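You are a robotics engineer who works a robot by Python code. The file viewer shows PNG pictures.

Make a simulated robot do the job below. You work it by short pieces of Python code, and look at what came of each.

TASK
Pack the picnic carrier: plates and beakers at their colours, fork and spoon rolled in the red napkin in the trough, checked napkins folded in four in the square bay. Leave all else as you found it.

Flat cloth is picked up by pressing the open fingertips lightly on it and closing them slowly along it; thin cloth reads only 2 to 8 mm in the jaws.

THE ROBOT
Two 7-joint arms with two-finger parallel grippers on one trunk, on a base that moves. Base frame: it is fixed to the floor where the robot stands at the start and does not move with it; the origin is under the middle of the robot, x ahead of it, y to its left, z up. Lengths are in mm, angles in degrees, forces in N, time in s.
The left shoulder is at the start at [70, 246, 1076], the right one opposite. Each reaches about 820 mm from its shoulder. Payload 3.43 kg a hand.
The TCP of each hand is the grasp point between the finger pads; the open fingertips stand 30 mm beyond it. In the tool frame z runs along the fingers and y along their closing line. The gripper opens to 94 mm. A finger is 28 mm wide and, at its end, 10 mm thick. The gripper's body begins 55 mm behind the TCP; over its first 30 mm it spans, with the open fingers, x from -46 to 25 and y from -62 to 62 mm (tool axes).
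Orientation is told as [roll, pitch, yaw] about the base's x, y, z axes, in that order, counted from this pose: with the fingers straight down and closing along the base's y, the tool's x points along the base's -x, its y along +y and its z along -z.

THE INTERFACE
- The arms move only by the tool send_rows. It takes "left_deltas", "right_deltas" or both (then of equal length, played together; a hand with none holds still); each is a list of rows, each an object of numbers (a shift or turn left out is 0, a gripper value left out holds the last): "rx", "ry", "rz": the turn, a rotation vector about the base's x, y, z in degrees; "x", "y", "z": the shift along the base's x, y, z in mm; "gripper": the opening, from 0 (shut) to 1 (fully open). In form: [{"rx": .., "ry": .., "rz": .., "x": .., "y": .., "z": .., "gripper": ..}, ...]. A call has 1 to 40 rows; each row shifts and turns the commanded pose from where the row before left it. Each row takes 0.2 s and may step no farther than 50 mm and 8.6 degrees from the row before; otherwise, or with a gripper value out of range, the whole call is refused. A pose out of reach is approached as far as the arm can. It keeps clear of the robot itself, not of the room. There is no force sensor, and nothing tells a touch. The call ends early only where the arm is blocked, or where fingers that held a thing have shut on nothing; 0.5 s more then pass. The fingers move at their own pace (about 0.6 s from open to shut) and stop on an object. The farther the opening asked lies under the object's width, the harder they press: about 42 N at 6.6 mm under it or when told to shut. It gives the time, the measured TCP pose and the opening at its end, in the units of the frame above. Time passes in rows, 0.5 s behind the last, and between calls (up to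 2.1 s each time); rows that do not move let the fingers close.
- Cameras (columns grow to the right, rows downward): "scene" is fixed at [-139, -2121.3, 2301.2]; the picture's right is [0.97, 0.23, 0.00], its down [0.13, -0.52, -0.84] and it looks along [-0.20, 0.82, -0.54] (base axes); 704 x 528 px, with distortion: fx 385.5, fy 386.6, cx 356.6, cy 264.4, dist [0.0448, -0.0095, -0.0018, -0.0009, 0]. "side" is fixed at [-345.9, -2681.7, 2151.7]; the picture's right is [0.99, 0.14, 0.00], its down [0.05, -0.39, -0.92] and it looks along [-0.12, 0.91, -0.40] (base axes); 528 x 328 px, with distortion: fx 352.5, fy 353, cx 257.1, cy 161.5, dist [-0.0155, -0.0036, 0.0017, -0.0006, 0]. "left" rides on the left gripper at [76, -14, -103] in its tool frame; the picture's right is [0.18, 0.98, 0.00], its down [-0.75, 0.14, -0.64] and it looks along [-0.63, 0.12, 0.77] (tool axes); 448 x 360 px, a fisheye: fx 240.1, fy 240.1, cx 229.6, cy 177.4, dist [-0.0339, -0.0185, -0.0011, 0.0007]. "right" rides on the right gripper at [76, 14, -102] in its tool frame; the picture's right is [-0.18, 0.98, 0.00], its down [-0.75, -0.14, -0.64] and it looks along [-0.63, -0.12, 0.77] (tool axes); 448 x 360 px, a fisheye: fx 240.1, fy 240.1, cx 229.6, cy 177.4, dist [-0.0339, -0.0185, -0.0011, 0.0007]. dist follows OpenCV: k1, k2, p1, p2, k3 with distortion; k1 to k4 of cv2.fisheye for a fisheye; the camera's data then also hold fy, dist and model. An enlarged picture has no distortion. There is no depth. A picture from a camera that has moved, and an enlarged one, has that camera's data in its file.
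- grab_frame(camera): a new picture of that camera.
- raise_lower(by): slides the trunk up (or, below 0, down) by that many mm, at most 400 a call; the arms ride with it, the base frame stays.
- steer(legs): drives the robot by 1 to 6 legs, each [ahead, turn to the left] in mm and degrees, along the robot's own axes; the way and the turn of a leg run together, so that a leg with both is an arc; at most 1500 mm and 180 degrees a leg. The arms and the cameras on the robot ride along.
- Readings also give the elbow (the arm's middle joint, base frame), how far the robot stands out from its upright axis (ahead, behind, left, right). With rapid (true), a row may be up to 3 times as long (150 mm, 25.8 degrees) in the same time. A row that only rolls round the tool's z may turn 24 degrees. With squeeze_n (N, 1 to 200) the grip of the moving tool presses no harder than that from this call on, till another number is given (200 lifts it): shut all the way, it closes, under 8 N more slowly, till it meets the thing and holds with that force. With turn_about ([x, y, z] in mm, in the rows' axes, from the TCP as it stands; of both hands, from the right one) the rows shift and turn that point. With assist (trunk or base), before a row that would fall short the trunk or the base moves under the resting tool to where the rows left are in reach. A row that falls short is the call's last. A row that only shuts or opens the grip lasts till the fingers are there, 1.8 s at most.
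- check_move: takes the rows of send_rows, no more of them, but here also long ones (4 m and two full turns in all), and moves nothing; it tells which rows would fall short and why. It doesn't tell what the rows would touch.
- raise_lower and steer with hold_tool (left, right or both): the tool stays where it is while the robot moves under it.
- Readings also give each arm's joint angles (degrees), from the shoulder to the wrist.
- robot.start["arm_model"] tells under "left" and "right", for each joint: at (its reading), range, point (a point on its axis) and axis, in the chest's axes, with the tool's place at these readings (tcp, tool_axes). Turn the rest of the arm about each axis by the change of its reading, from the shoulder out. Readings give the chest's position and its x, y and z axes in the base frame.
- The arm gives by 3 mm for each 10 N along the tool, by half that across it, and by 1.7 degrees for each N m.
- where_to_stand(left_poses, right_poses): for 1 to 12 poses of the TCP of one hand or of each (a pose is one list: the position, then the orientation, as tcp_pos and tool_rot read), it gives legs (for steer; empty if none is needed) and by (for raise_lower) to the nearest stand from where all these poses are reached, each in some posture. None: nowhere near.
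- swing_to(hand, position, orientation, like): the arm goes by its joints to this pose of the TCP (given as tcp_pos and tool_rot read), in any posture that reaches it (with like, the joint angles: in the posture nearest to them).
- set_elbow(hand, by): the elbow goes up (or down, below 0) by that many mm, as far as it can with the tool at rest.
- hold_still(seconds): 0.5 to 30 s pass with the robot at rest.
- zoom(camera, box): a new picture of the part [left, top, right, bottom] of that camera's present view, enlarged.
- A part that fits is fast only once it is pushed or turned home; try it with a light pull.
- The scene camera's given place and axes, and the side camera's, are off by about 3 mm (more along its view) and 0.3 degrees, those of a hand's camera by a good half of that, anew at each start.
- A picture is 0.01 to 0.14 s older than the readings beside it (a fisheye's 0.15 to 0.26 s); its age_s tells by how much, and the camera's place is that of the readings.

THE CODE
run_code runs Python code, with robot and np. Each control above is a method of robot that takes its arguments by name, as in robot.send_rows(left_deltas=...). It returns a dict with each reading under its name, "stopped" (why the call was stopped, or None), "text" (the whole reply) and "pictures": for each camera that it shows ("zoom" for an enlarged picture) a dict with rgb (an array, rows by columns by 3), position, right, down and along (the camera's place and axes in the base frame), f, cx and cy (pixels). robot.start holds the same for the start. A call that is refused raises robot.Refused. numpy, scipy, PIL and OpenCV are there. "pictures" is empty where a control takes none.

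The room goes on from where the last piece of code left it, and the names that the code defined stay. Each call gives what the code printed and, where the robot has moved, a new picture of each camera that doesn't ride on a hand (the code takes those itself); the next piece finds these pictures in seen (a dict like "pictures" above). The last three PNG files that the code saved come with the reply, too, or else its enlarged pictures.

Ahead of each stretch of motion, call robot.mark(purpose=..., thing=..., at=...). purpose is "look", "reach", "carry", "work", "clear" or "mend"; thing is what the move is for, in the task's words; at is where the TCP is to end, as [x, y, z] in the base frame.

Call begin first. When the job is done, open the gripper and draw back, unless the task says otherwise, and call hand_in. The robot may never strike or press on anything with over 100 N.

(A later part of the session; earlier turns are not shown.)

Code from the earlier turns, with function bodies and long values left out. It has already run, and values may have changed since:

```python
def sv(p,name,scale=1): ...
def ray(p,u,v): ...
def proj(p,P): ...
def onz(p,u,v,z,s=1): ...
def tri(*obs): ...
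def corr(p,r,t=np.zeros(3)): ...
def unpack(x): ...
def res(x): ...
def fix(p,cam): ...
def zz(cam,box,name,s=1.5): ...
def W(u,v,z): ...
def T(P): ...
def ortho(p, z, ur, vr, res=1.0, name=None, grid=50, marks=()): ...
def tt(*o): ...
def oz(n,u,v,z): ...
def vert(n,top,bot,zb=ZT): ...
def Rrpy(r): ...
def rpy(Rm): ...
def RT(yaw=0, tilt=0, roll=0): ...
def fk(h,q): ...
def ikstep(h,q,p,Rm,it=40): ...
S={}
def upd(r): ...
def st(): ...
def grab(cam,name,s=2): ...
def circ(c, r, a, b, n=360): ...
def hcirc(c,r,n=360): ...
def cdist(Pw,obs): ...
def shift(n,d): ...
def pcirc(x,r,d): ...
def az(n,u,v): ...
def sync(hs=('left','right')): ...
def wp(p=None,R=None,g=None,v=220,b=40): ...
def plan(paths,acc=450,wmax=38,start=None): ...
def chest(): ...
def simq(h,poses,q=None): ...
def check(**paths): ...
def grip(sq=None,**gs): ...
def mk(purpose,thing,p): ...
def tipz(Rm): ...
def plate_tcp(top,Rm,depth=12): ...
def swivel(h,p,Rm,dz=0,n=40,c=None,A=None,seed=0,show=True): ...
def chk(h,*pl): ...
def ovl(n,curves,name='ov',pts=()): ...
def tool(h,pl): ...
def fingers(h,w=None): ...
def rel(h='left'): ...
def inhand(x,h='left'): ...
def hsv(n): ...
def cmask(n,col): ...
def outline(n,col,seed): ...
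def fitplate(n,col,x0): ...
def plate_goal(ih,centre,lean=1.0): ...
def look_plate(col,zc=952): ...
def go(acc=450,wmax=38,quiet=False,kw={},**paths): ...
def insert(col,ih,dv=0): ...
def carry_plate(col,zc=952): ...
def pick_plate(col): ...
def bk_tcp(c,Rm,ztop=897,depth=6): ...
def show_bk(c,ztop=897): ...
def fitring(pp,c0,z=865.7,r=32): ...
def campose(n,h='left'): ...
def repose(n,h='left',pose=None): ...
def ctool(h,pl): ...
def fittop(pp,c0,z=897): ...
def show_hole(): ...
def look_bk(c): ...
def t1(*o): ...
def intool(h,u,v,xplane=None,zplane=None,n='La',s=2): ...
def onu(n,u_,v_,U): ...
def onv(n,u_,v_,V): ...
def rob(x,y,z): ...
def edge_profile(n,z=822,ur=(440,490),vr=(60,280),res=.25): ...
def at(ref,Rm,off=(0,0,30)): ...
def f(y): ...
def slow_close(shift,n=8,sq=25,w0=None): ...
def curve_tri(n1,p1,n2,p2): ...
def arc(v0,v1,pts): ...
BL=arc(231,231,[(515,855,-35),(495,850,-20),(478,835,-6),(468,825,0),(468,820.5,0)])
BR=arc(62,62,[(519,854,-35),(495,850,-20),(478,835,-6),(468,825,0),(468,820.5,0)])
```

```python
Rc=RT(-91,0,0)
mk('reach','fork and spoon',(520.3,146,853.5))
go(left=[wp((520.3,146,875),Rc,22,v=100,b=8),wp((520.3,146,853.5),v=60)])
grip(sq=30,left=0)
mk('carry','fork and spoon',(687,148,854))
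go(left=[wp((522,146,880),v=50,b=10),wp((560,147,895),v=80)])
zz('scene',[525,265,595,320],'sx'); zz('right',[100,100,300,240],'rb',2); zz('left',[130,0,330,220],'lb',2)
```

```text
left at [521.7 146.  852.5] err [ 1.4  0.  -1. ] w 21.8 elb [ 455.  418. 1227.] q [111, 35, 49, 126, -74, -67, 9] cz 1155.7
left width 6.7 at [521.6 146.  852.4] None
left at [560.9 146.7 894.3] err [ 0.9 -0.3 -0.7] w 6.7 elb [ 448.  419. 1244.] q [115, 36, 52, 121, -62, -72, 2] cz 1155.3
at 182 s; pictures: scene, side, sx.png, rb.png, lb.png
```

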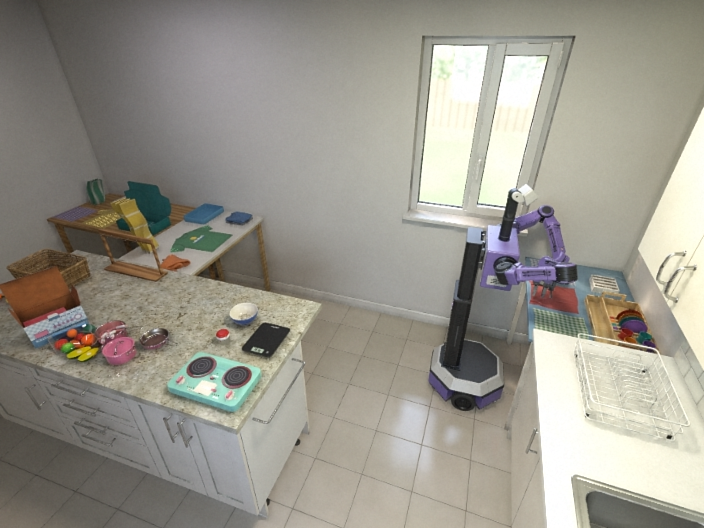

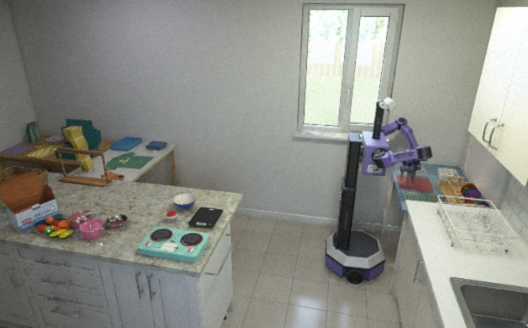

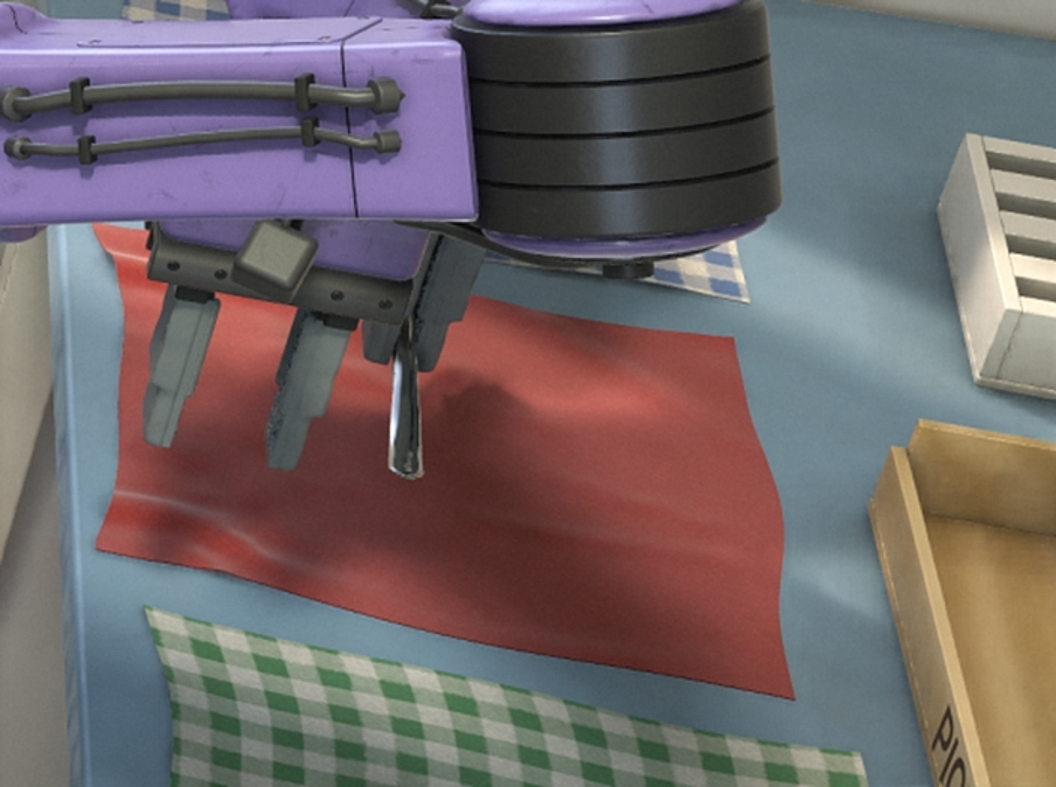

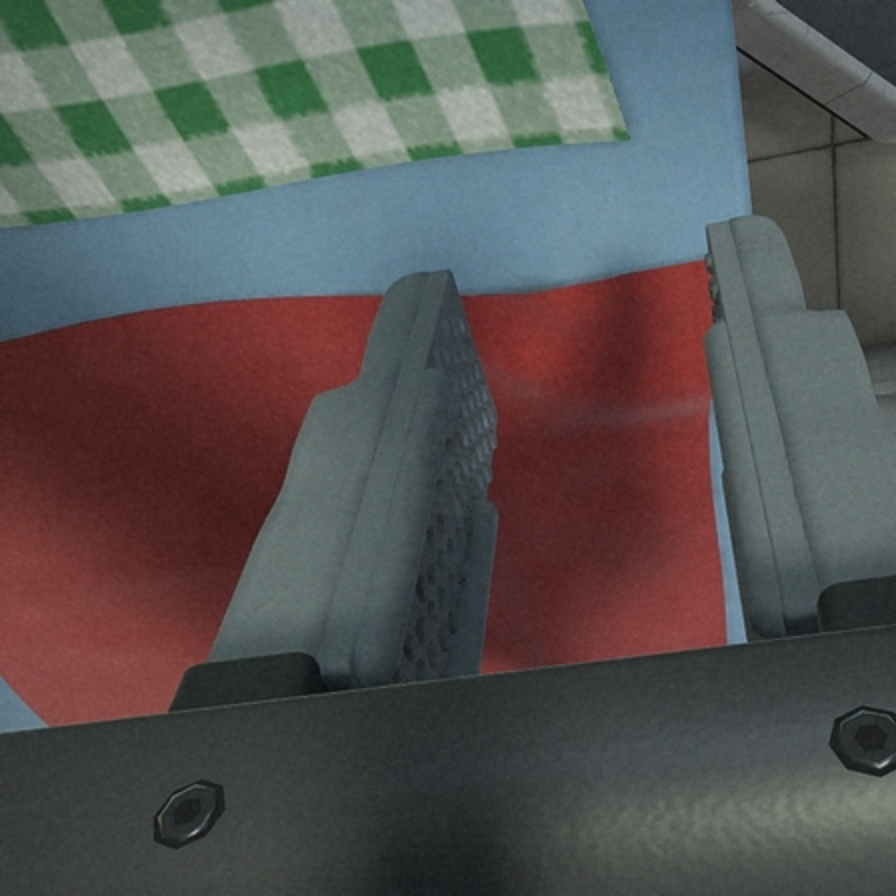

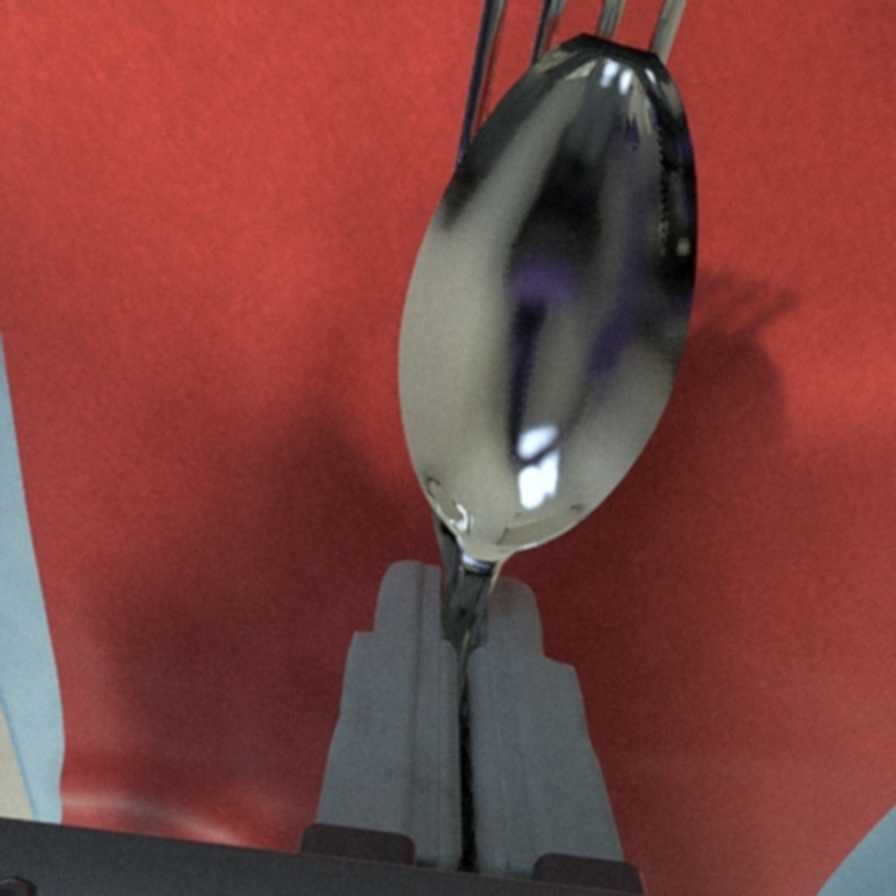

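```python
go(left=[wp((660,148,895),RT(-90,0),v=150,b=25),wp((686,148,875),b=10),wp((686,148,853.8),v=50)])
mk('clear','fork and spoon',(686,148,900)); grip(left=24)
RL,RR=RT(-90),RT(90)
PL_=[wp((686,148,895),v=100,b=20),wp((560,215,905),RL,32,b=40),wp((481,225,885),b=12),wp((481,225,858),v=80,b=3),wp((481,225,850),v=25)]
PR_=[wp((470,-24,943)),wp((478,40,915),RR,32),wp((482,68,885)),wp((482,68,858)),wp((482,68,850))]
check(left=PL_,right=PR_)
mk('reach','red napkin, near edge',(481,225,850))
go(left=PL_,right=PR_)
zz('scene',[520,265,600,325],'sx'); zz('left',[130,40,330,230],'lb',2); zz('right',[130,40,330,230],'rb',2)
```

```text
left at [687.6 148.  852.8] err [ 1.6  0.  -1. ] w 6.7 elb [ 488.  373. 1194.] q [101, 25, 56, 88, -57, -73, -16] cz 1156.6
left width 23.7 at [687.6 148.  852.6] None
left rows 13 qmin [102.  26.  40.  89. -83. -77. -15.] qmax [120.  58.  57. 139. -54. -72.   5.] err 0.1 elbow v 375.0 502.0 z 1199.0
right rows 13 qmin [104.   4.  60. 112. -68. -76.  32.] qmax [119.  27.  65. 133. -57. -69.  36.] err 0.0 elbow v -329.0 -215.0 z 1213.0
every row is in reach
left at [482.4 225.  851.1] err [ 1.4 -0.   1.1] w 32.0 elb [ 380.  496. 1210.] q [115, 56, 40, 137, -82, -72, 5] cz 1156.9
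right at [481.4  67.4 851.2] err [-0.6 -0.6  1.2] w 31.0 elb [ 535. -213. 1218.] q [105, 4, 60, 112, -67, -68, 35] cz 1156.9
at 189 s; pictures: scene, side, sx.png, lb.png, rb.png
```

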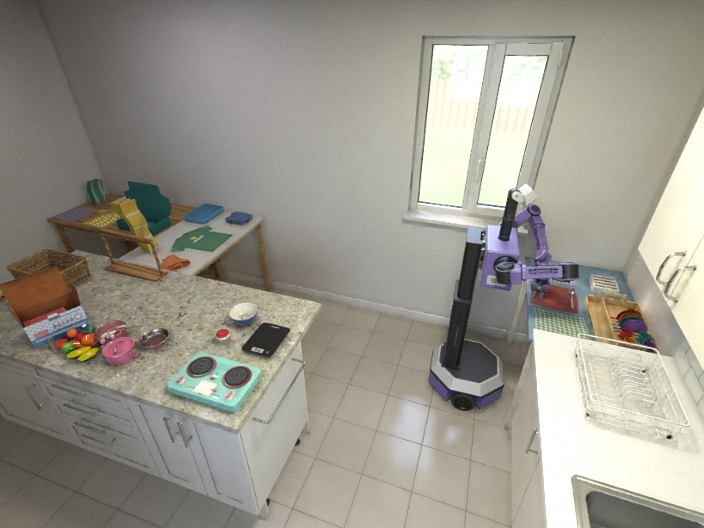

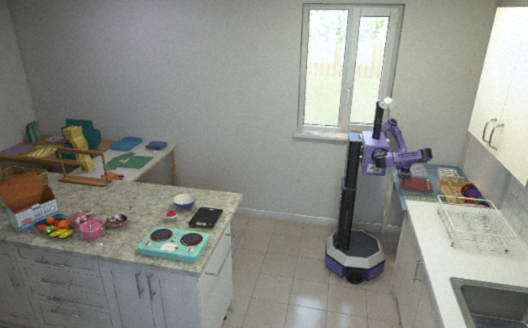

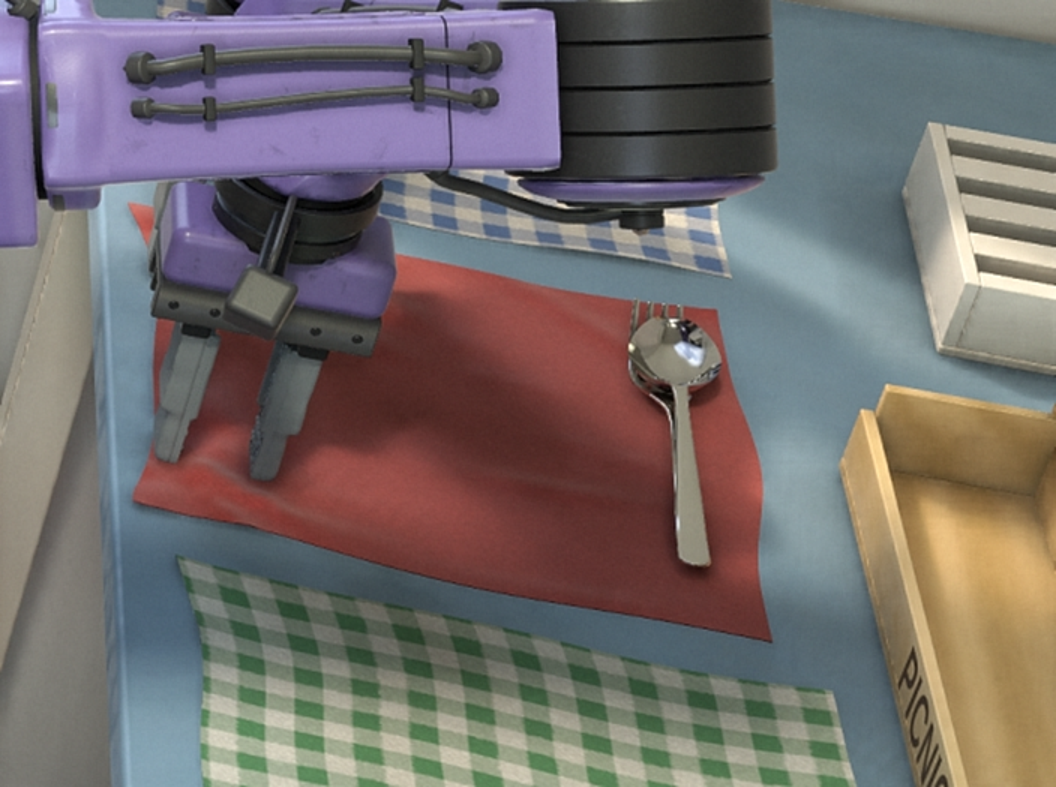

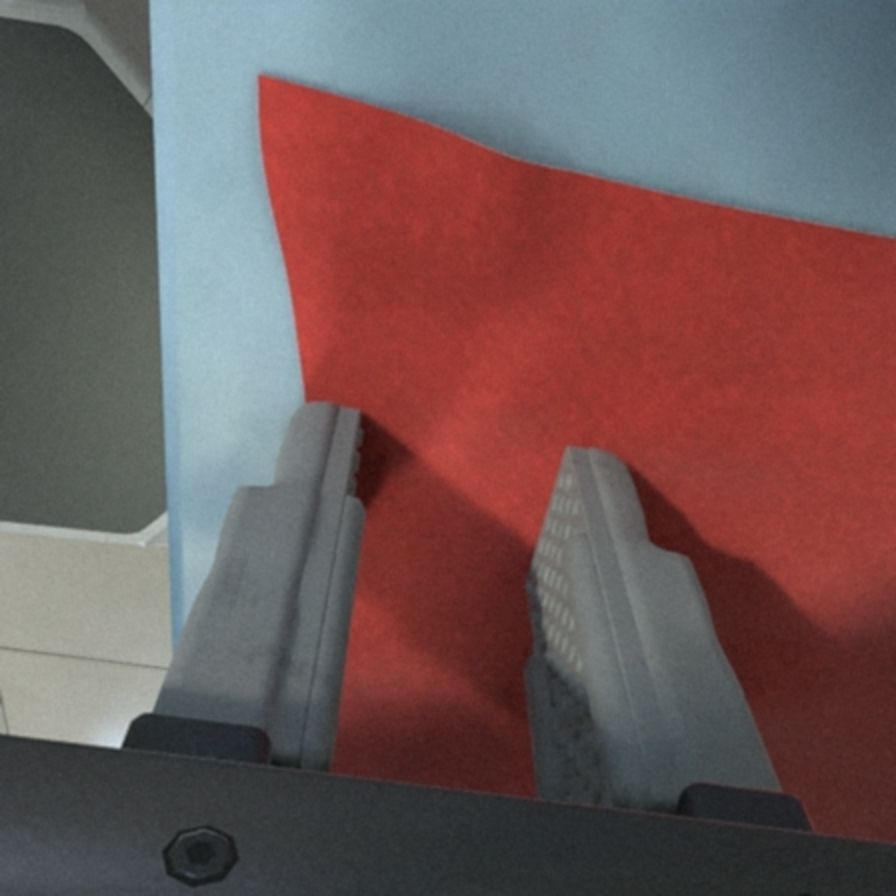

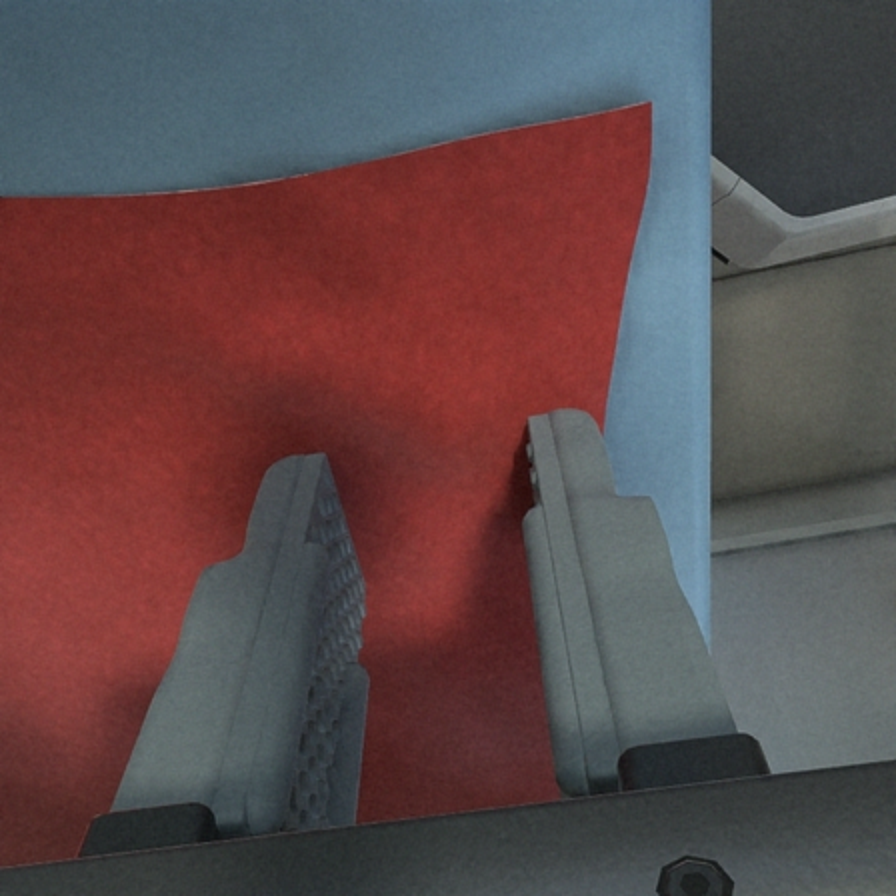

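```python
mk('work','red napkin, near edge',(491,225,850))
slow_close(dict(left=(10,0,0),right=(10,0,0)),n=7)
zz('scene',[520,265,600,325],'sx'); zz('left',[130,40,330,230],'lb',2); zz('right',[130,40,330,230],'rb',2)
```

```text
left width 1.9 at [491.  224.8 851.1] None
right width 5.8 at [490.7  67.5 851.3] None
at 191 s; pictures: scene, side, sx.png, lb.png, rb.png
```

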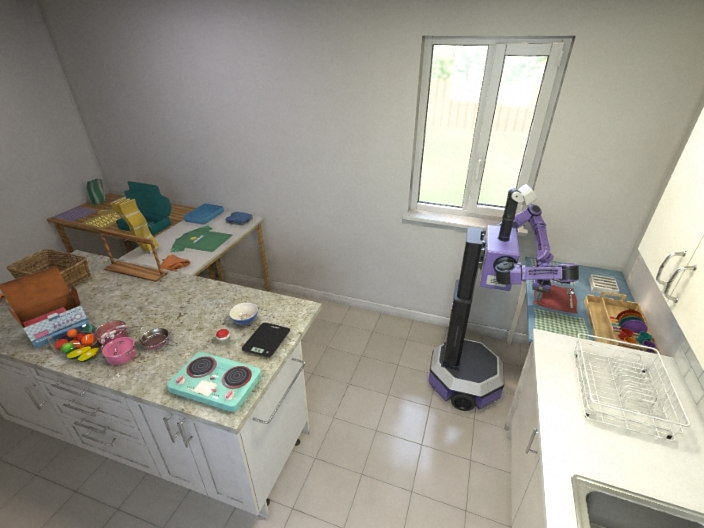

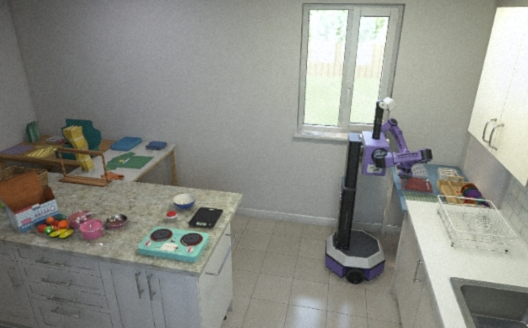

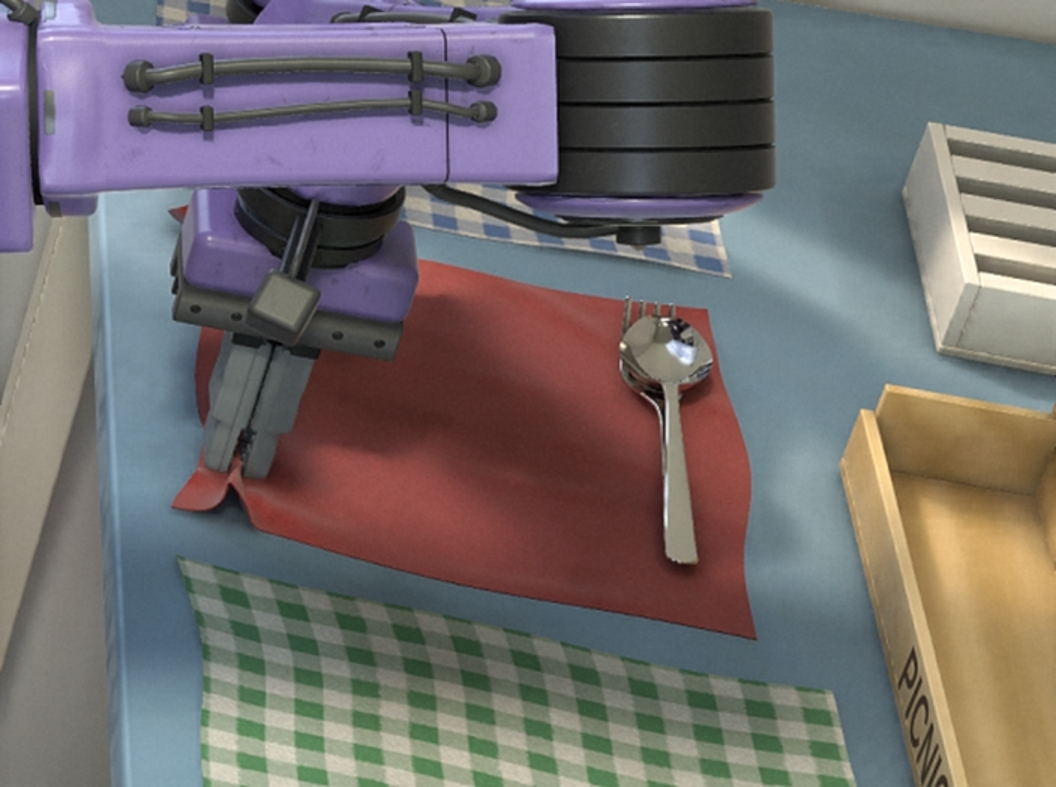

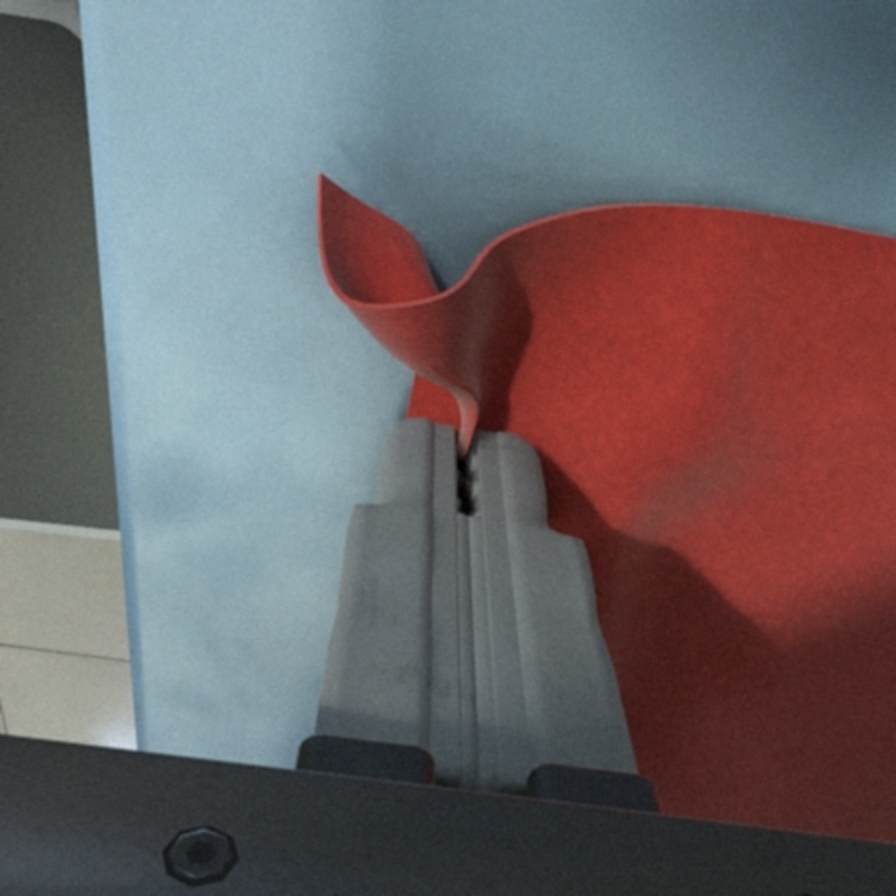

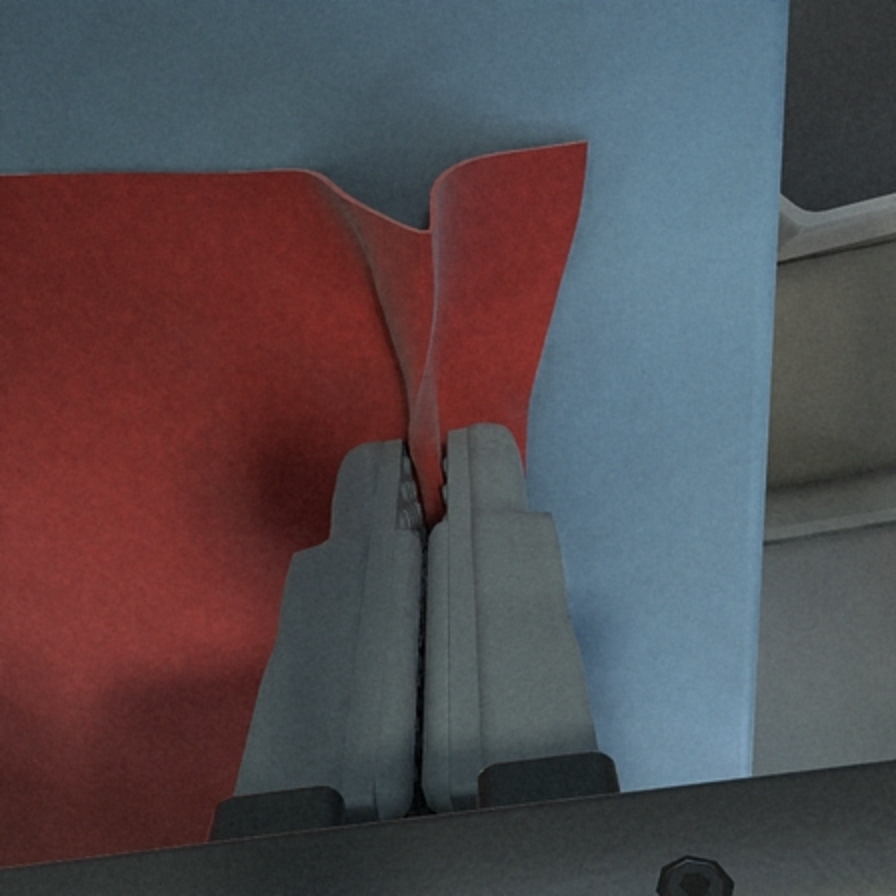

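```python
def two(pts,vl,vr,speed=90,b=20):
    L_=[];R_=[]
    for u_,z_,ro in pts:
        a,c=RT(-90,0,ro),RT(90,0,-ro)
        L_.append(wp(at((u_,vl,z_),a),a,v=speed,b=b)); R_.append(wp(at((u_,vr,z_),c),c,v=speed,b=b))
    return dict(left=L_,right=R_)
full=two([(497,845,0),(530,892,0),(600,935,3),(685,948,8),(755,922,14),(790,888,19)],225,68)
check(**full)
mk('work','red napkin, over the cutlery',full['left'][-1]['p'])
go(left=full['left'][:4],right=full['right'][:4])
zz('scene',[530,250,620,330],'sx'); grab('left','La'); grab('right','R2')
```

```text
left rows 22 qmin [107.  33.  41.  85. -79. -82. -24.] qmax [125.  56.  57. 136. -55. -64.   3.] err 0.2 elbow v 409.0 496.0 z 1214.0
right rows 22 qmin [ 99.   1.  61.  64. -67. -86.  -1.] qmax [112.  11.  68. 111. -49. -69.  33.] err 0.1 elbow v -246.0 -199.0 z 1189.0
every row is in reach
left at [681.8 224.9 976.2] err [ 1.  -0.1 -1.5] w 1.9 elb [ 421.  445. 1257.] q [120, 42, 55, 104, -55, -80, -17] cz 1156.8
right at [680.4  67.3 976.8] err [-0.4 -0.7 -0.9] w 5.8 elb [ 529. -234. 1243.] q [109, 8, 68, 84, -51, -86, 10] cz 1156.8
at 195 s; pictures: scene, side, sx.png, La.png, R2.png
```

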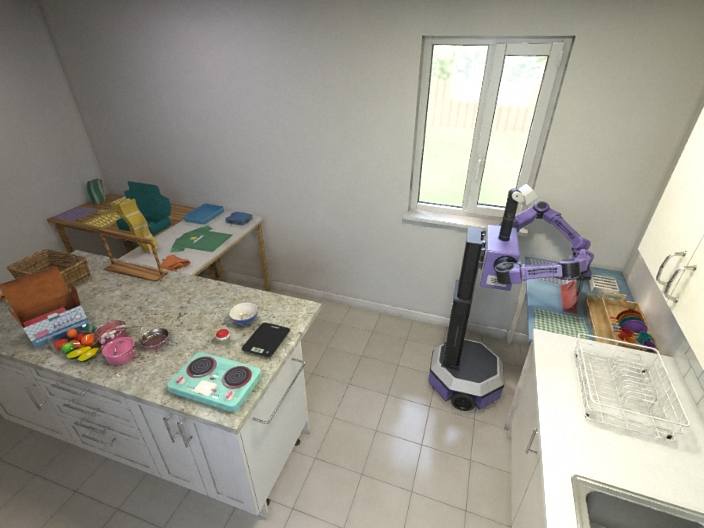

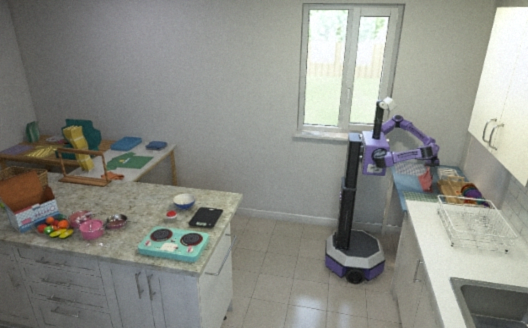

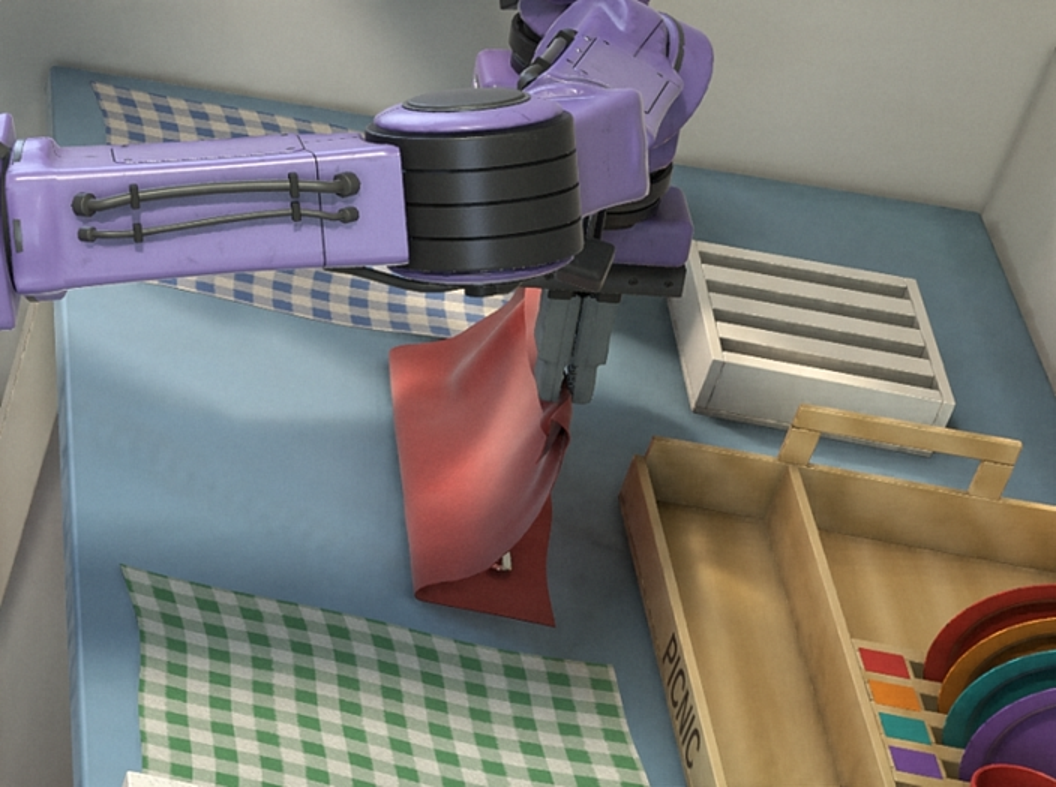

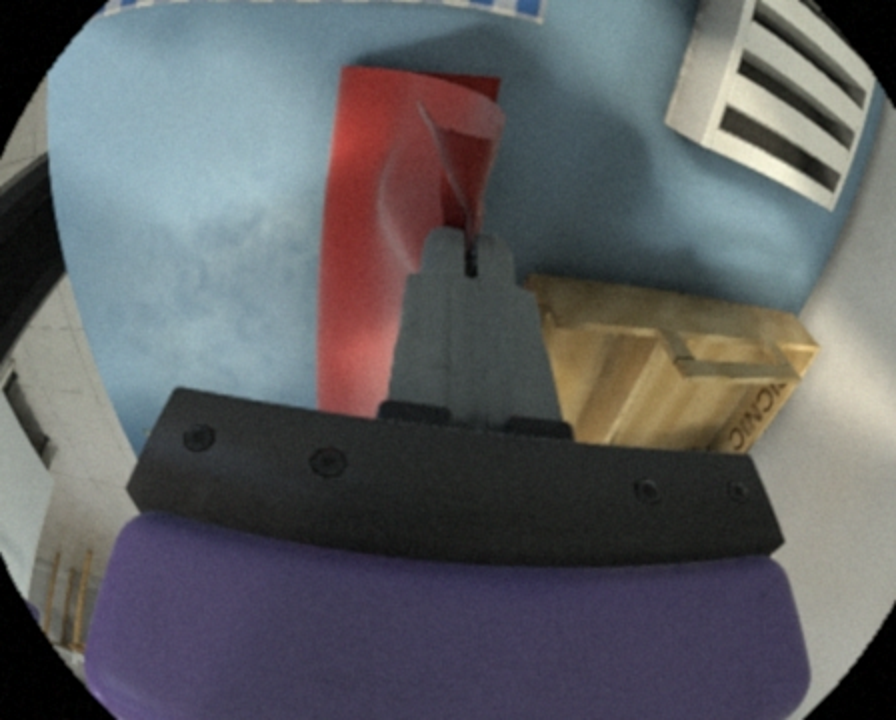

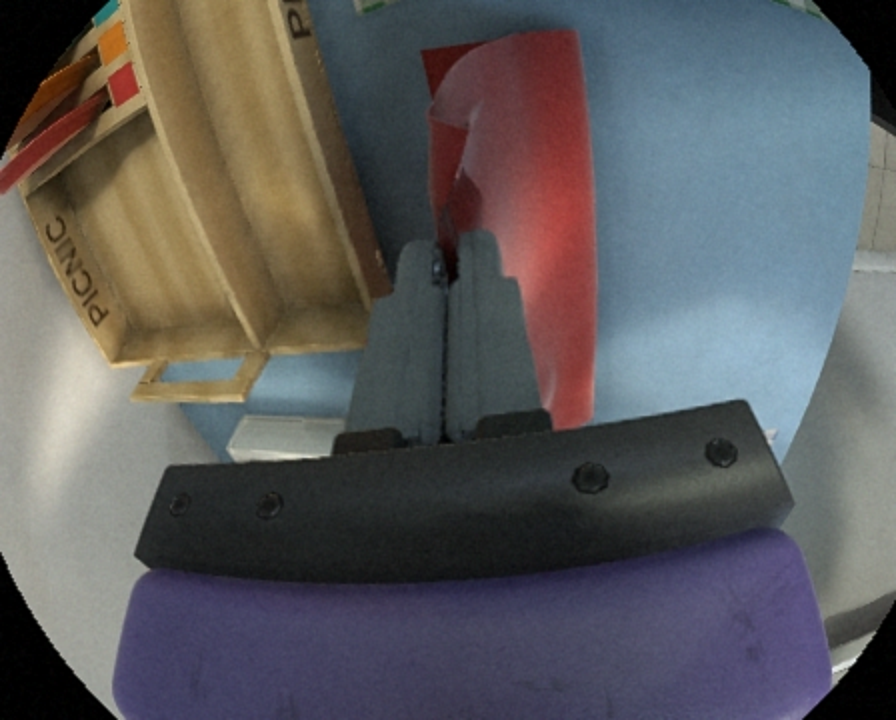

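```python
print('fold',oz('R2',580,32,828),oz('La',342,68,828),'far corners',oz('R2',421,50,822),oz('La',500,78,822))
nxt=two([(755,922,14),(800,888,20)],225,68)
go(**nxt)
zz('scene',[555,270,615,330],'sx'); grab('left','La'); repose('La'); grab('right','R2'); repose('R2','right')
```

```text
fold [628.5   1.2 828. ] [633.9 273.7 828. ] far corners [709.8   0.6 822. ] [714.9 278.3 822. ]
left at [790.6 225.  914.9] err [ 0.9  0.  -1.3] w 1.9 elb [ 468.  405. 1210.] q [106, 32, 57, 83, -72, -63, -25] cz 1156.4
right at [789.1  67.1 915.1] err [-0.6 -0.9 -1.1] w 5.8 elb [ 537. -196. 1189.] q [99, 1, 64, 63, -68, -74, -2] cz 1156.4
at 198 s; pictures: scene, side, sx.png, La.png, R2.png
```

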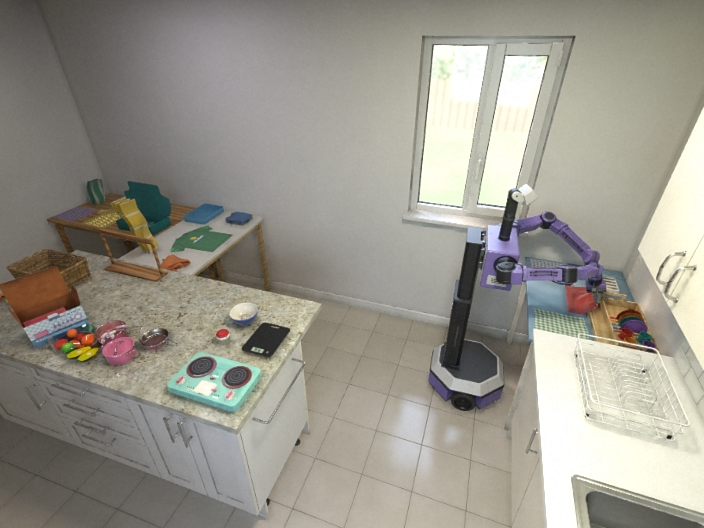

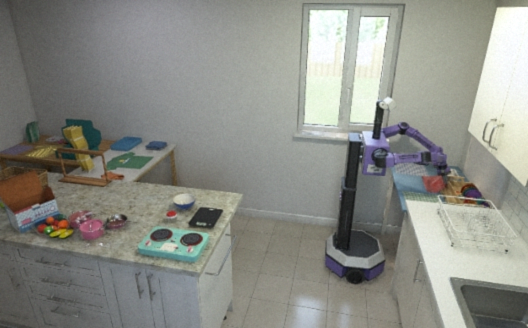

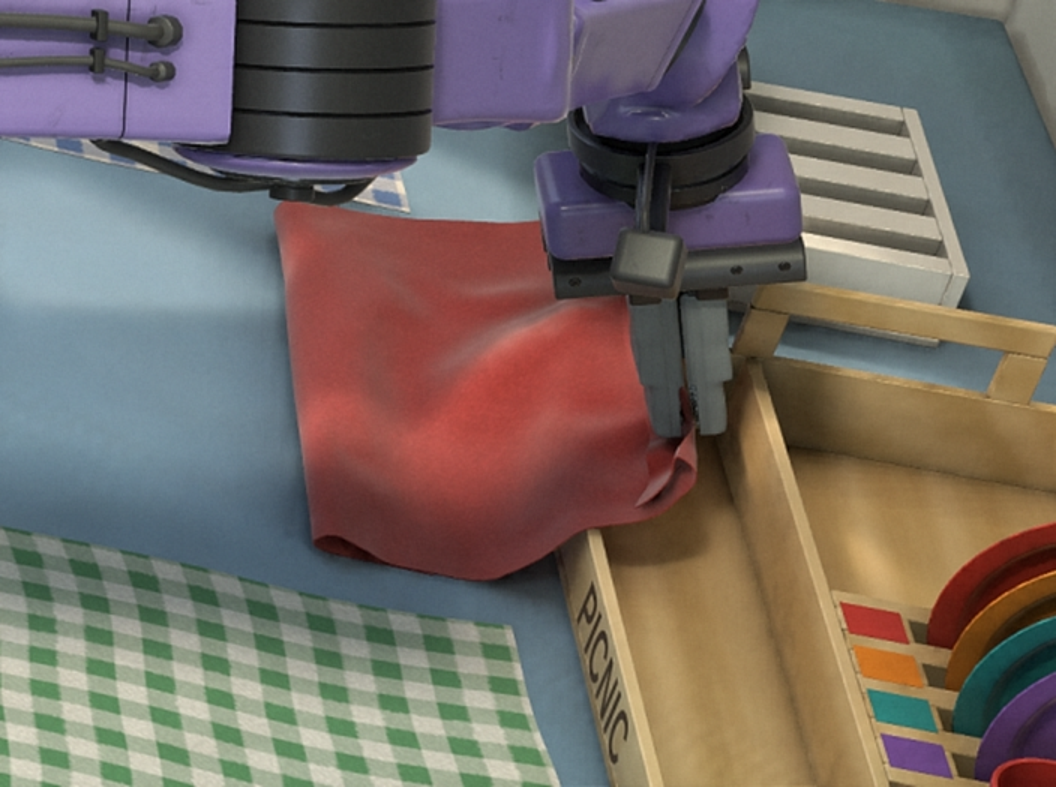

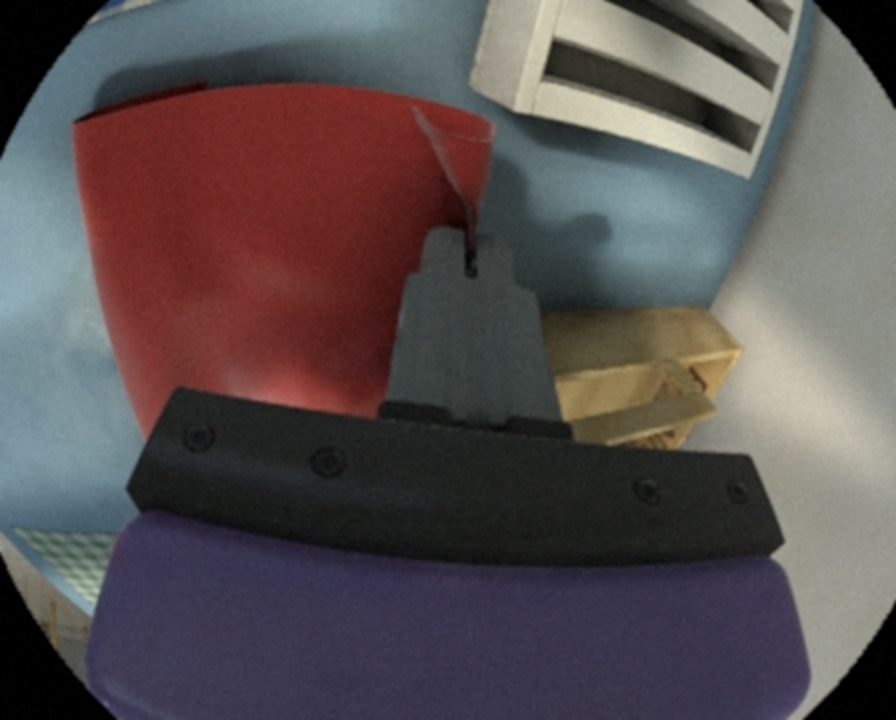

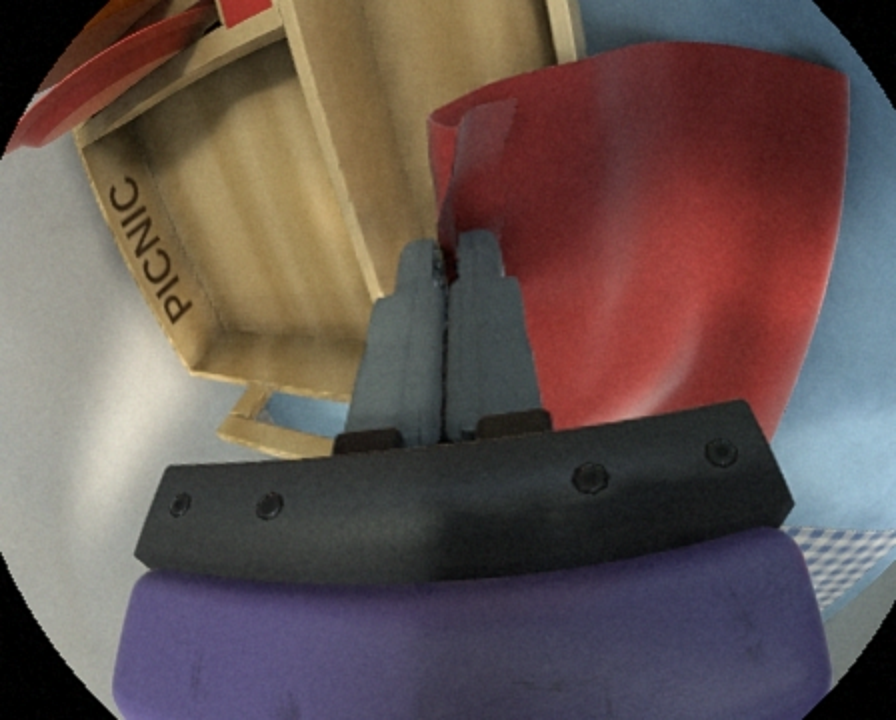

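```python
print('fold R',[oz('R2',*q,829) for q in[(848,75),(842,200),(815,310),(780,425)]])
print('fold L',[oz('La',*q,829) for q in[(74,123),(90,240),(120,360),(145,440)]],'inner corner',oz('La',206,83,822))
print('scene',[oz('sx',*q,829) for q in[(313,543),(300,420),(288,320),(276,210)]])
zz('scene',[567,300,587,320],'sy')
```

```text
fold R [array([656.1,   2.1, 829. ]), array([656.2,  55.4, 829. ]), array([658.6, 109.7, 829. ]), array([656.1, 186.1, 829. ])]
fold L [array([657.4, 269.5, 829. ]), array([659.2, 217.5, 829. ]), array([658.8, 152.1, 829. ]), array([655.5,  92.2, 829. ])] inner corner [713.4 274.6 822. ]
scene [array([654.1,   4.1, 829. ]), array([657.4, 101.2, 829. ]), array([659.5, 184.7, 829. ]), array([662.6, 282.3, 829. ])]
at 198 s; pictures: sy.png
```

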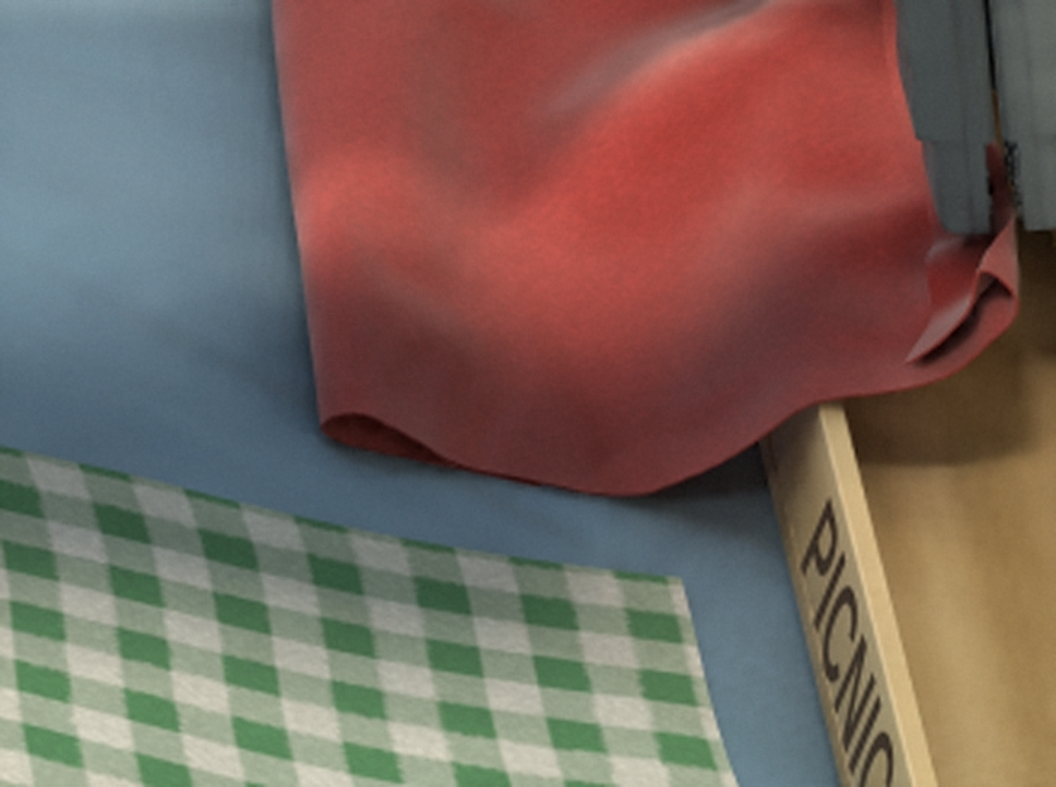

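```python
nxt=two([(809,884,20)],225,68,speed=40); go(**nxt)
mk('clear','red napkin',(760,215,950)); grip(left=34,right=34)
zz('scene',[555,270,615,330],'sy')
mk('reach','fork and spoon in the red napkin',(682,205,852))
go(left=[wp((785,225,945),v=100,b=15),wp((700,208,935),RL,62,b=20),wp((682,205,915))],right=[wp((785,68,945),b=15),wp((700,66,935),RR,56),wp((682,66,915))])
zz('scene',[555,270,615,330],'sx'); grab('left','La'); repose('La'); grab('right','R2'); repose('R2','right')
```

```text
left at [799.6 225.  910.7] err [ 0.8  0.  -1.5] w 1.9 elb [ 472.  398. 1206.] q [104, 31, 57, 80, -71, -62, -26] cz 1156.4
right at [798.   67.2 911.7] err [-0.8 -0.8 -0.5] w 5.8 elb [ 538. -190. 1182.] q [98, 0, 64, 59, -68, -74, -4] cz 1156.4
left width 33.9 at [799.4 224.8 910.9] None
right width 33.6 at [798.6  67.  911.2] None
left at [682.9 205.1 913.3] err [ 0.9  0.1 -1.7] w 63.0 elb [ 455.  419. 1228.] q [110, 36, 55, 95, -52, -79, -19] cz 1156.4
right at [681.4  65.4 914.1] err [-0.6 -0.6 -0.9] w 54.7 elb [ 539. -222. 1200.] q [101, 6, 67, 76, -48, -86, 3] cz 1156.4
at 202 s; pictures: scene, side, sx.png, La.png, R2.png
```

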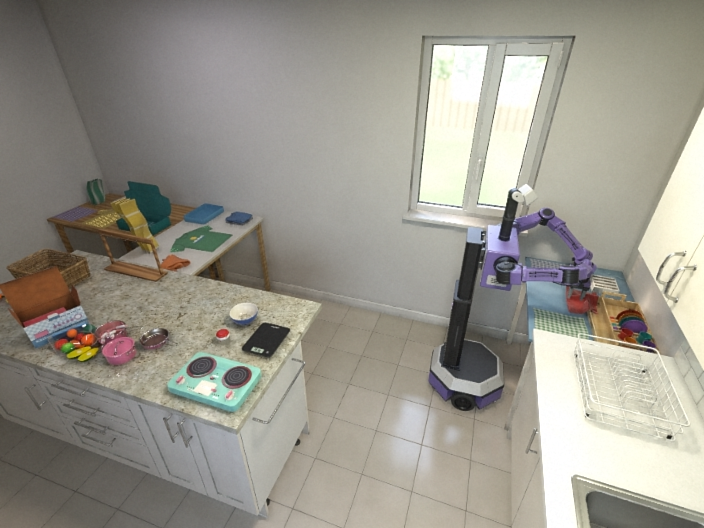

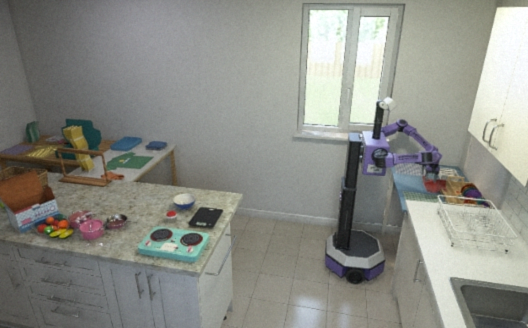

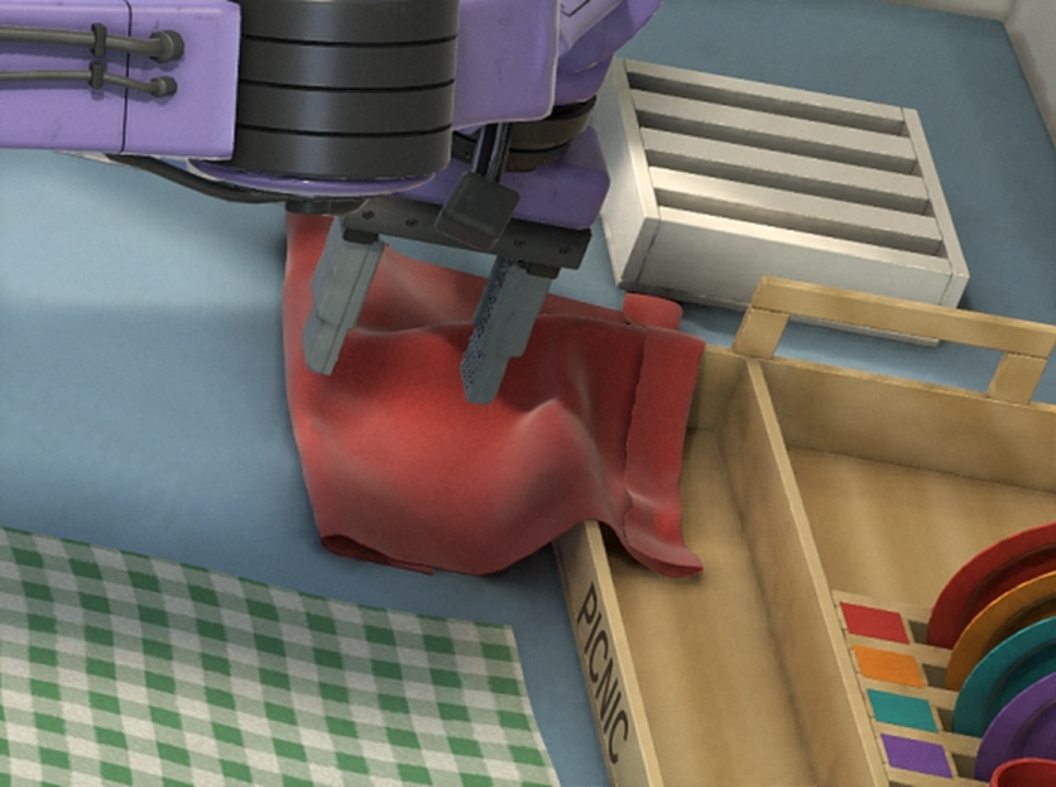

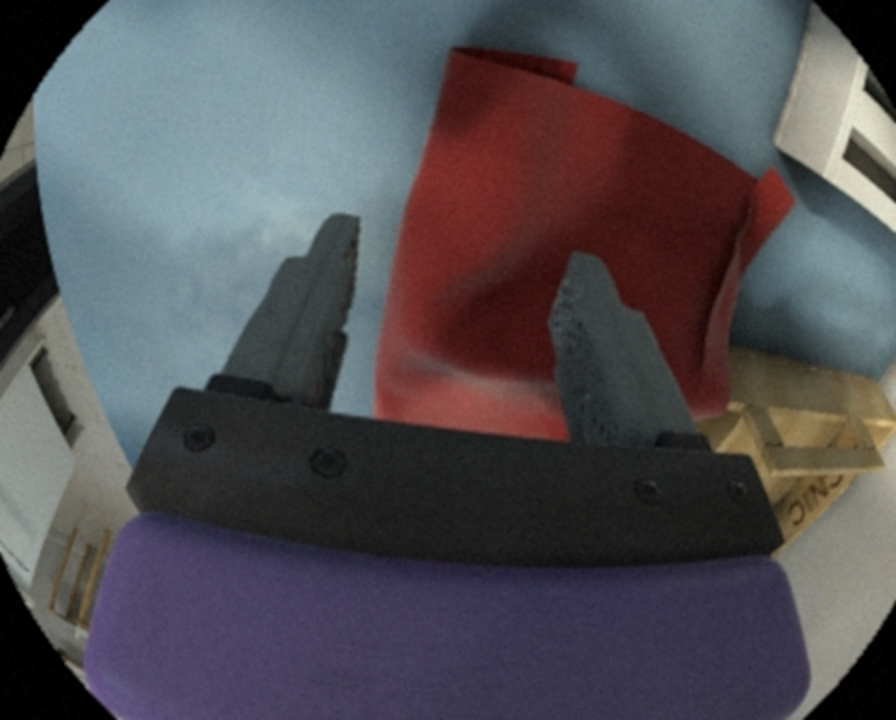

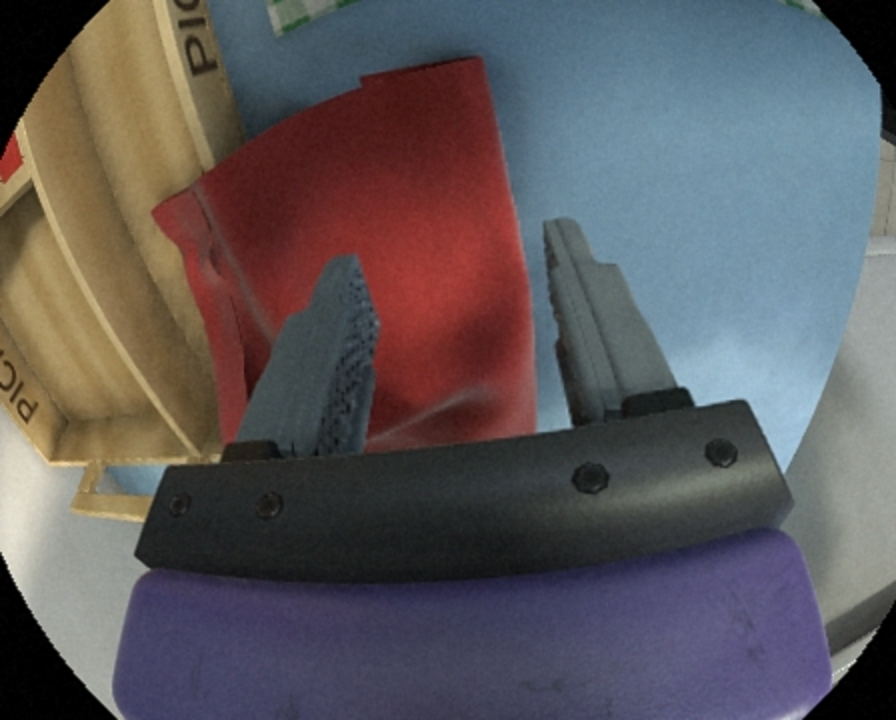

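```python
import inspect
st()
zz('scene',[520,255,670,360],'s0')
grab('left','L0'); grab('right','R0')
```

```text
left T [682.9 205.1 913.3] rot [-0.1, -0.1, -95.5] w 63.0 elb [ 455.  419. 1228.] q [110, 36, 55, 95, -52, -79, -19]
right T [681.4  65.4 914.1] rot [0.3, 0.1, 84.1] w 54.7 elb [ 539. -222. 1200.] q [101, 6, 67, 76, -48, -86, 3]
base [167.   7.] 3.1 chest z 1156.4 t 201.7 stopped None
at 202 s; pictures: s0.png, L0.png, R0.png
```

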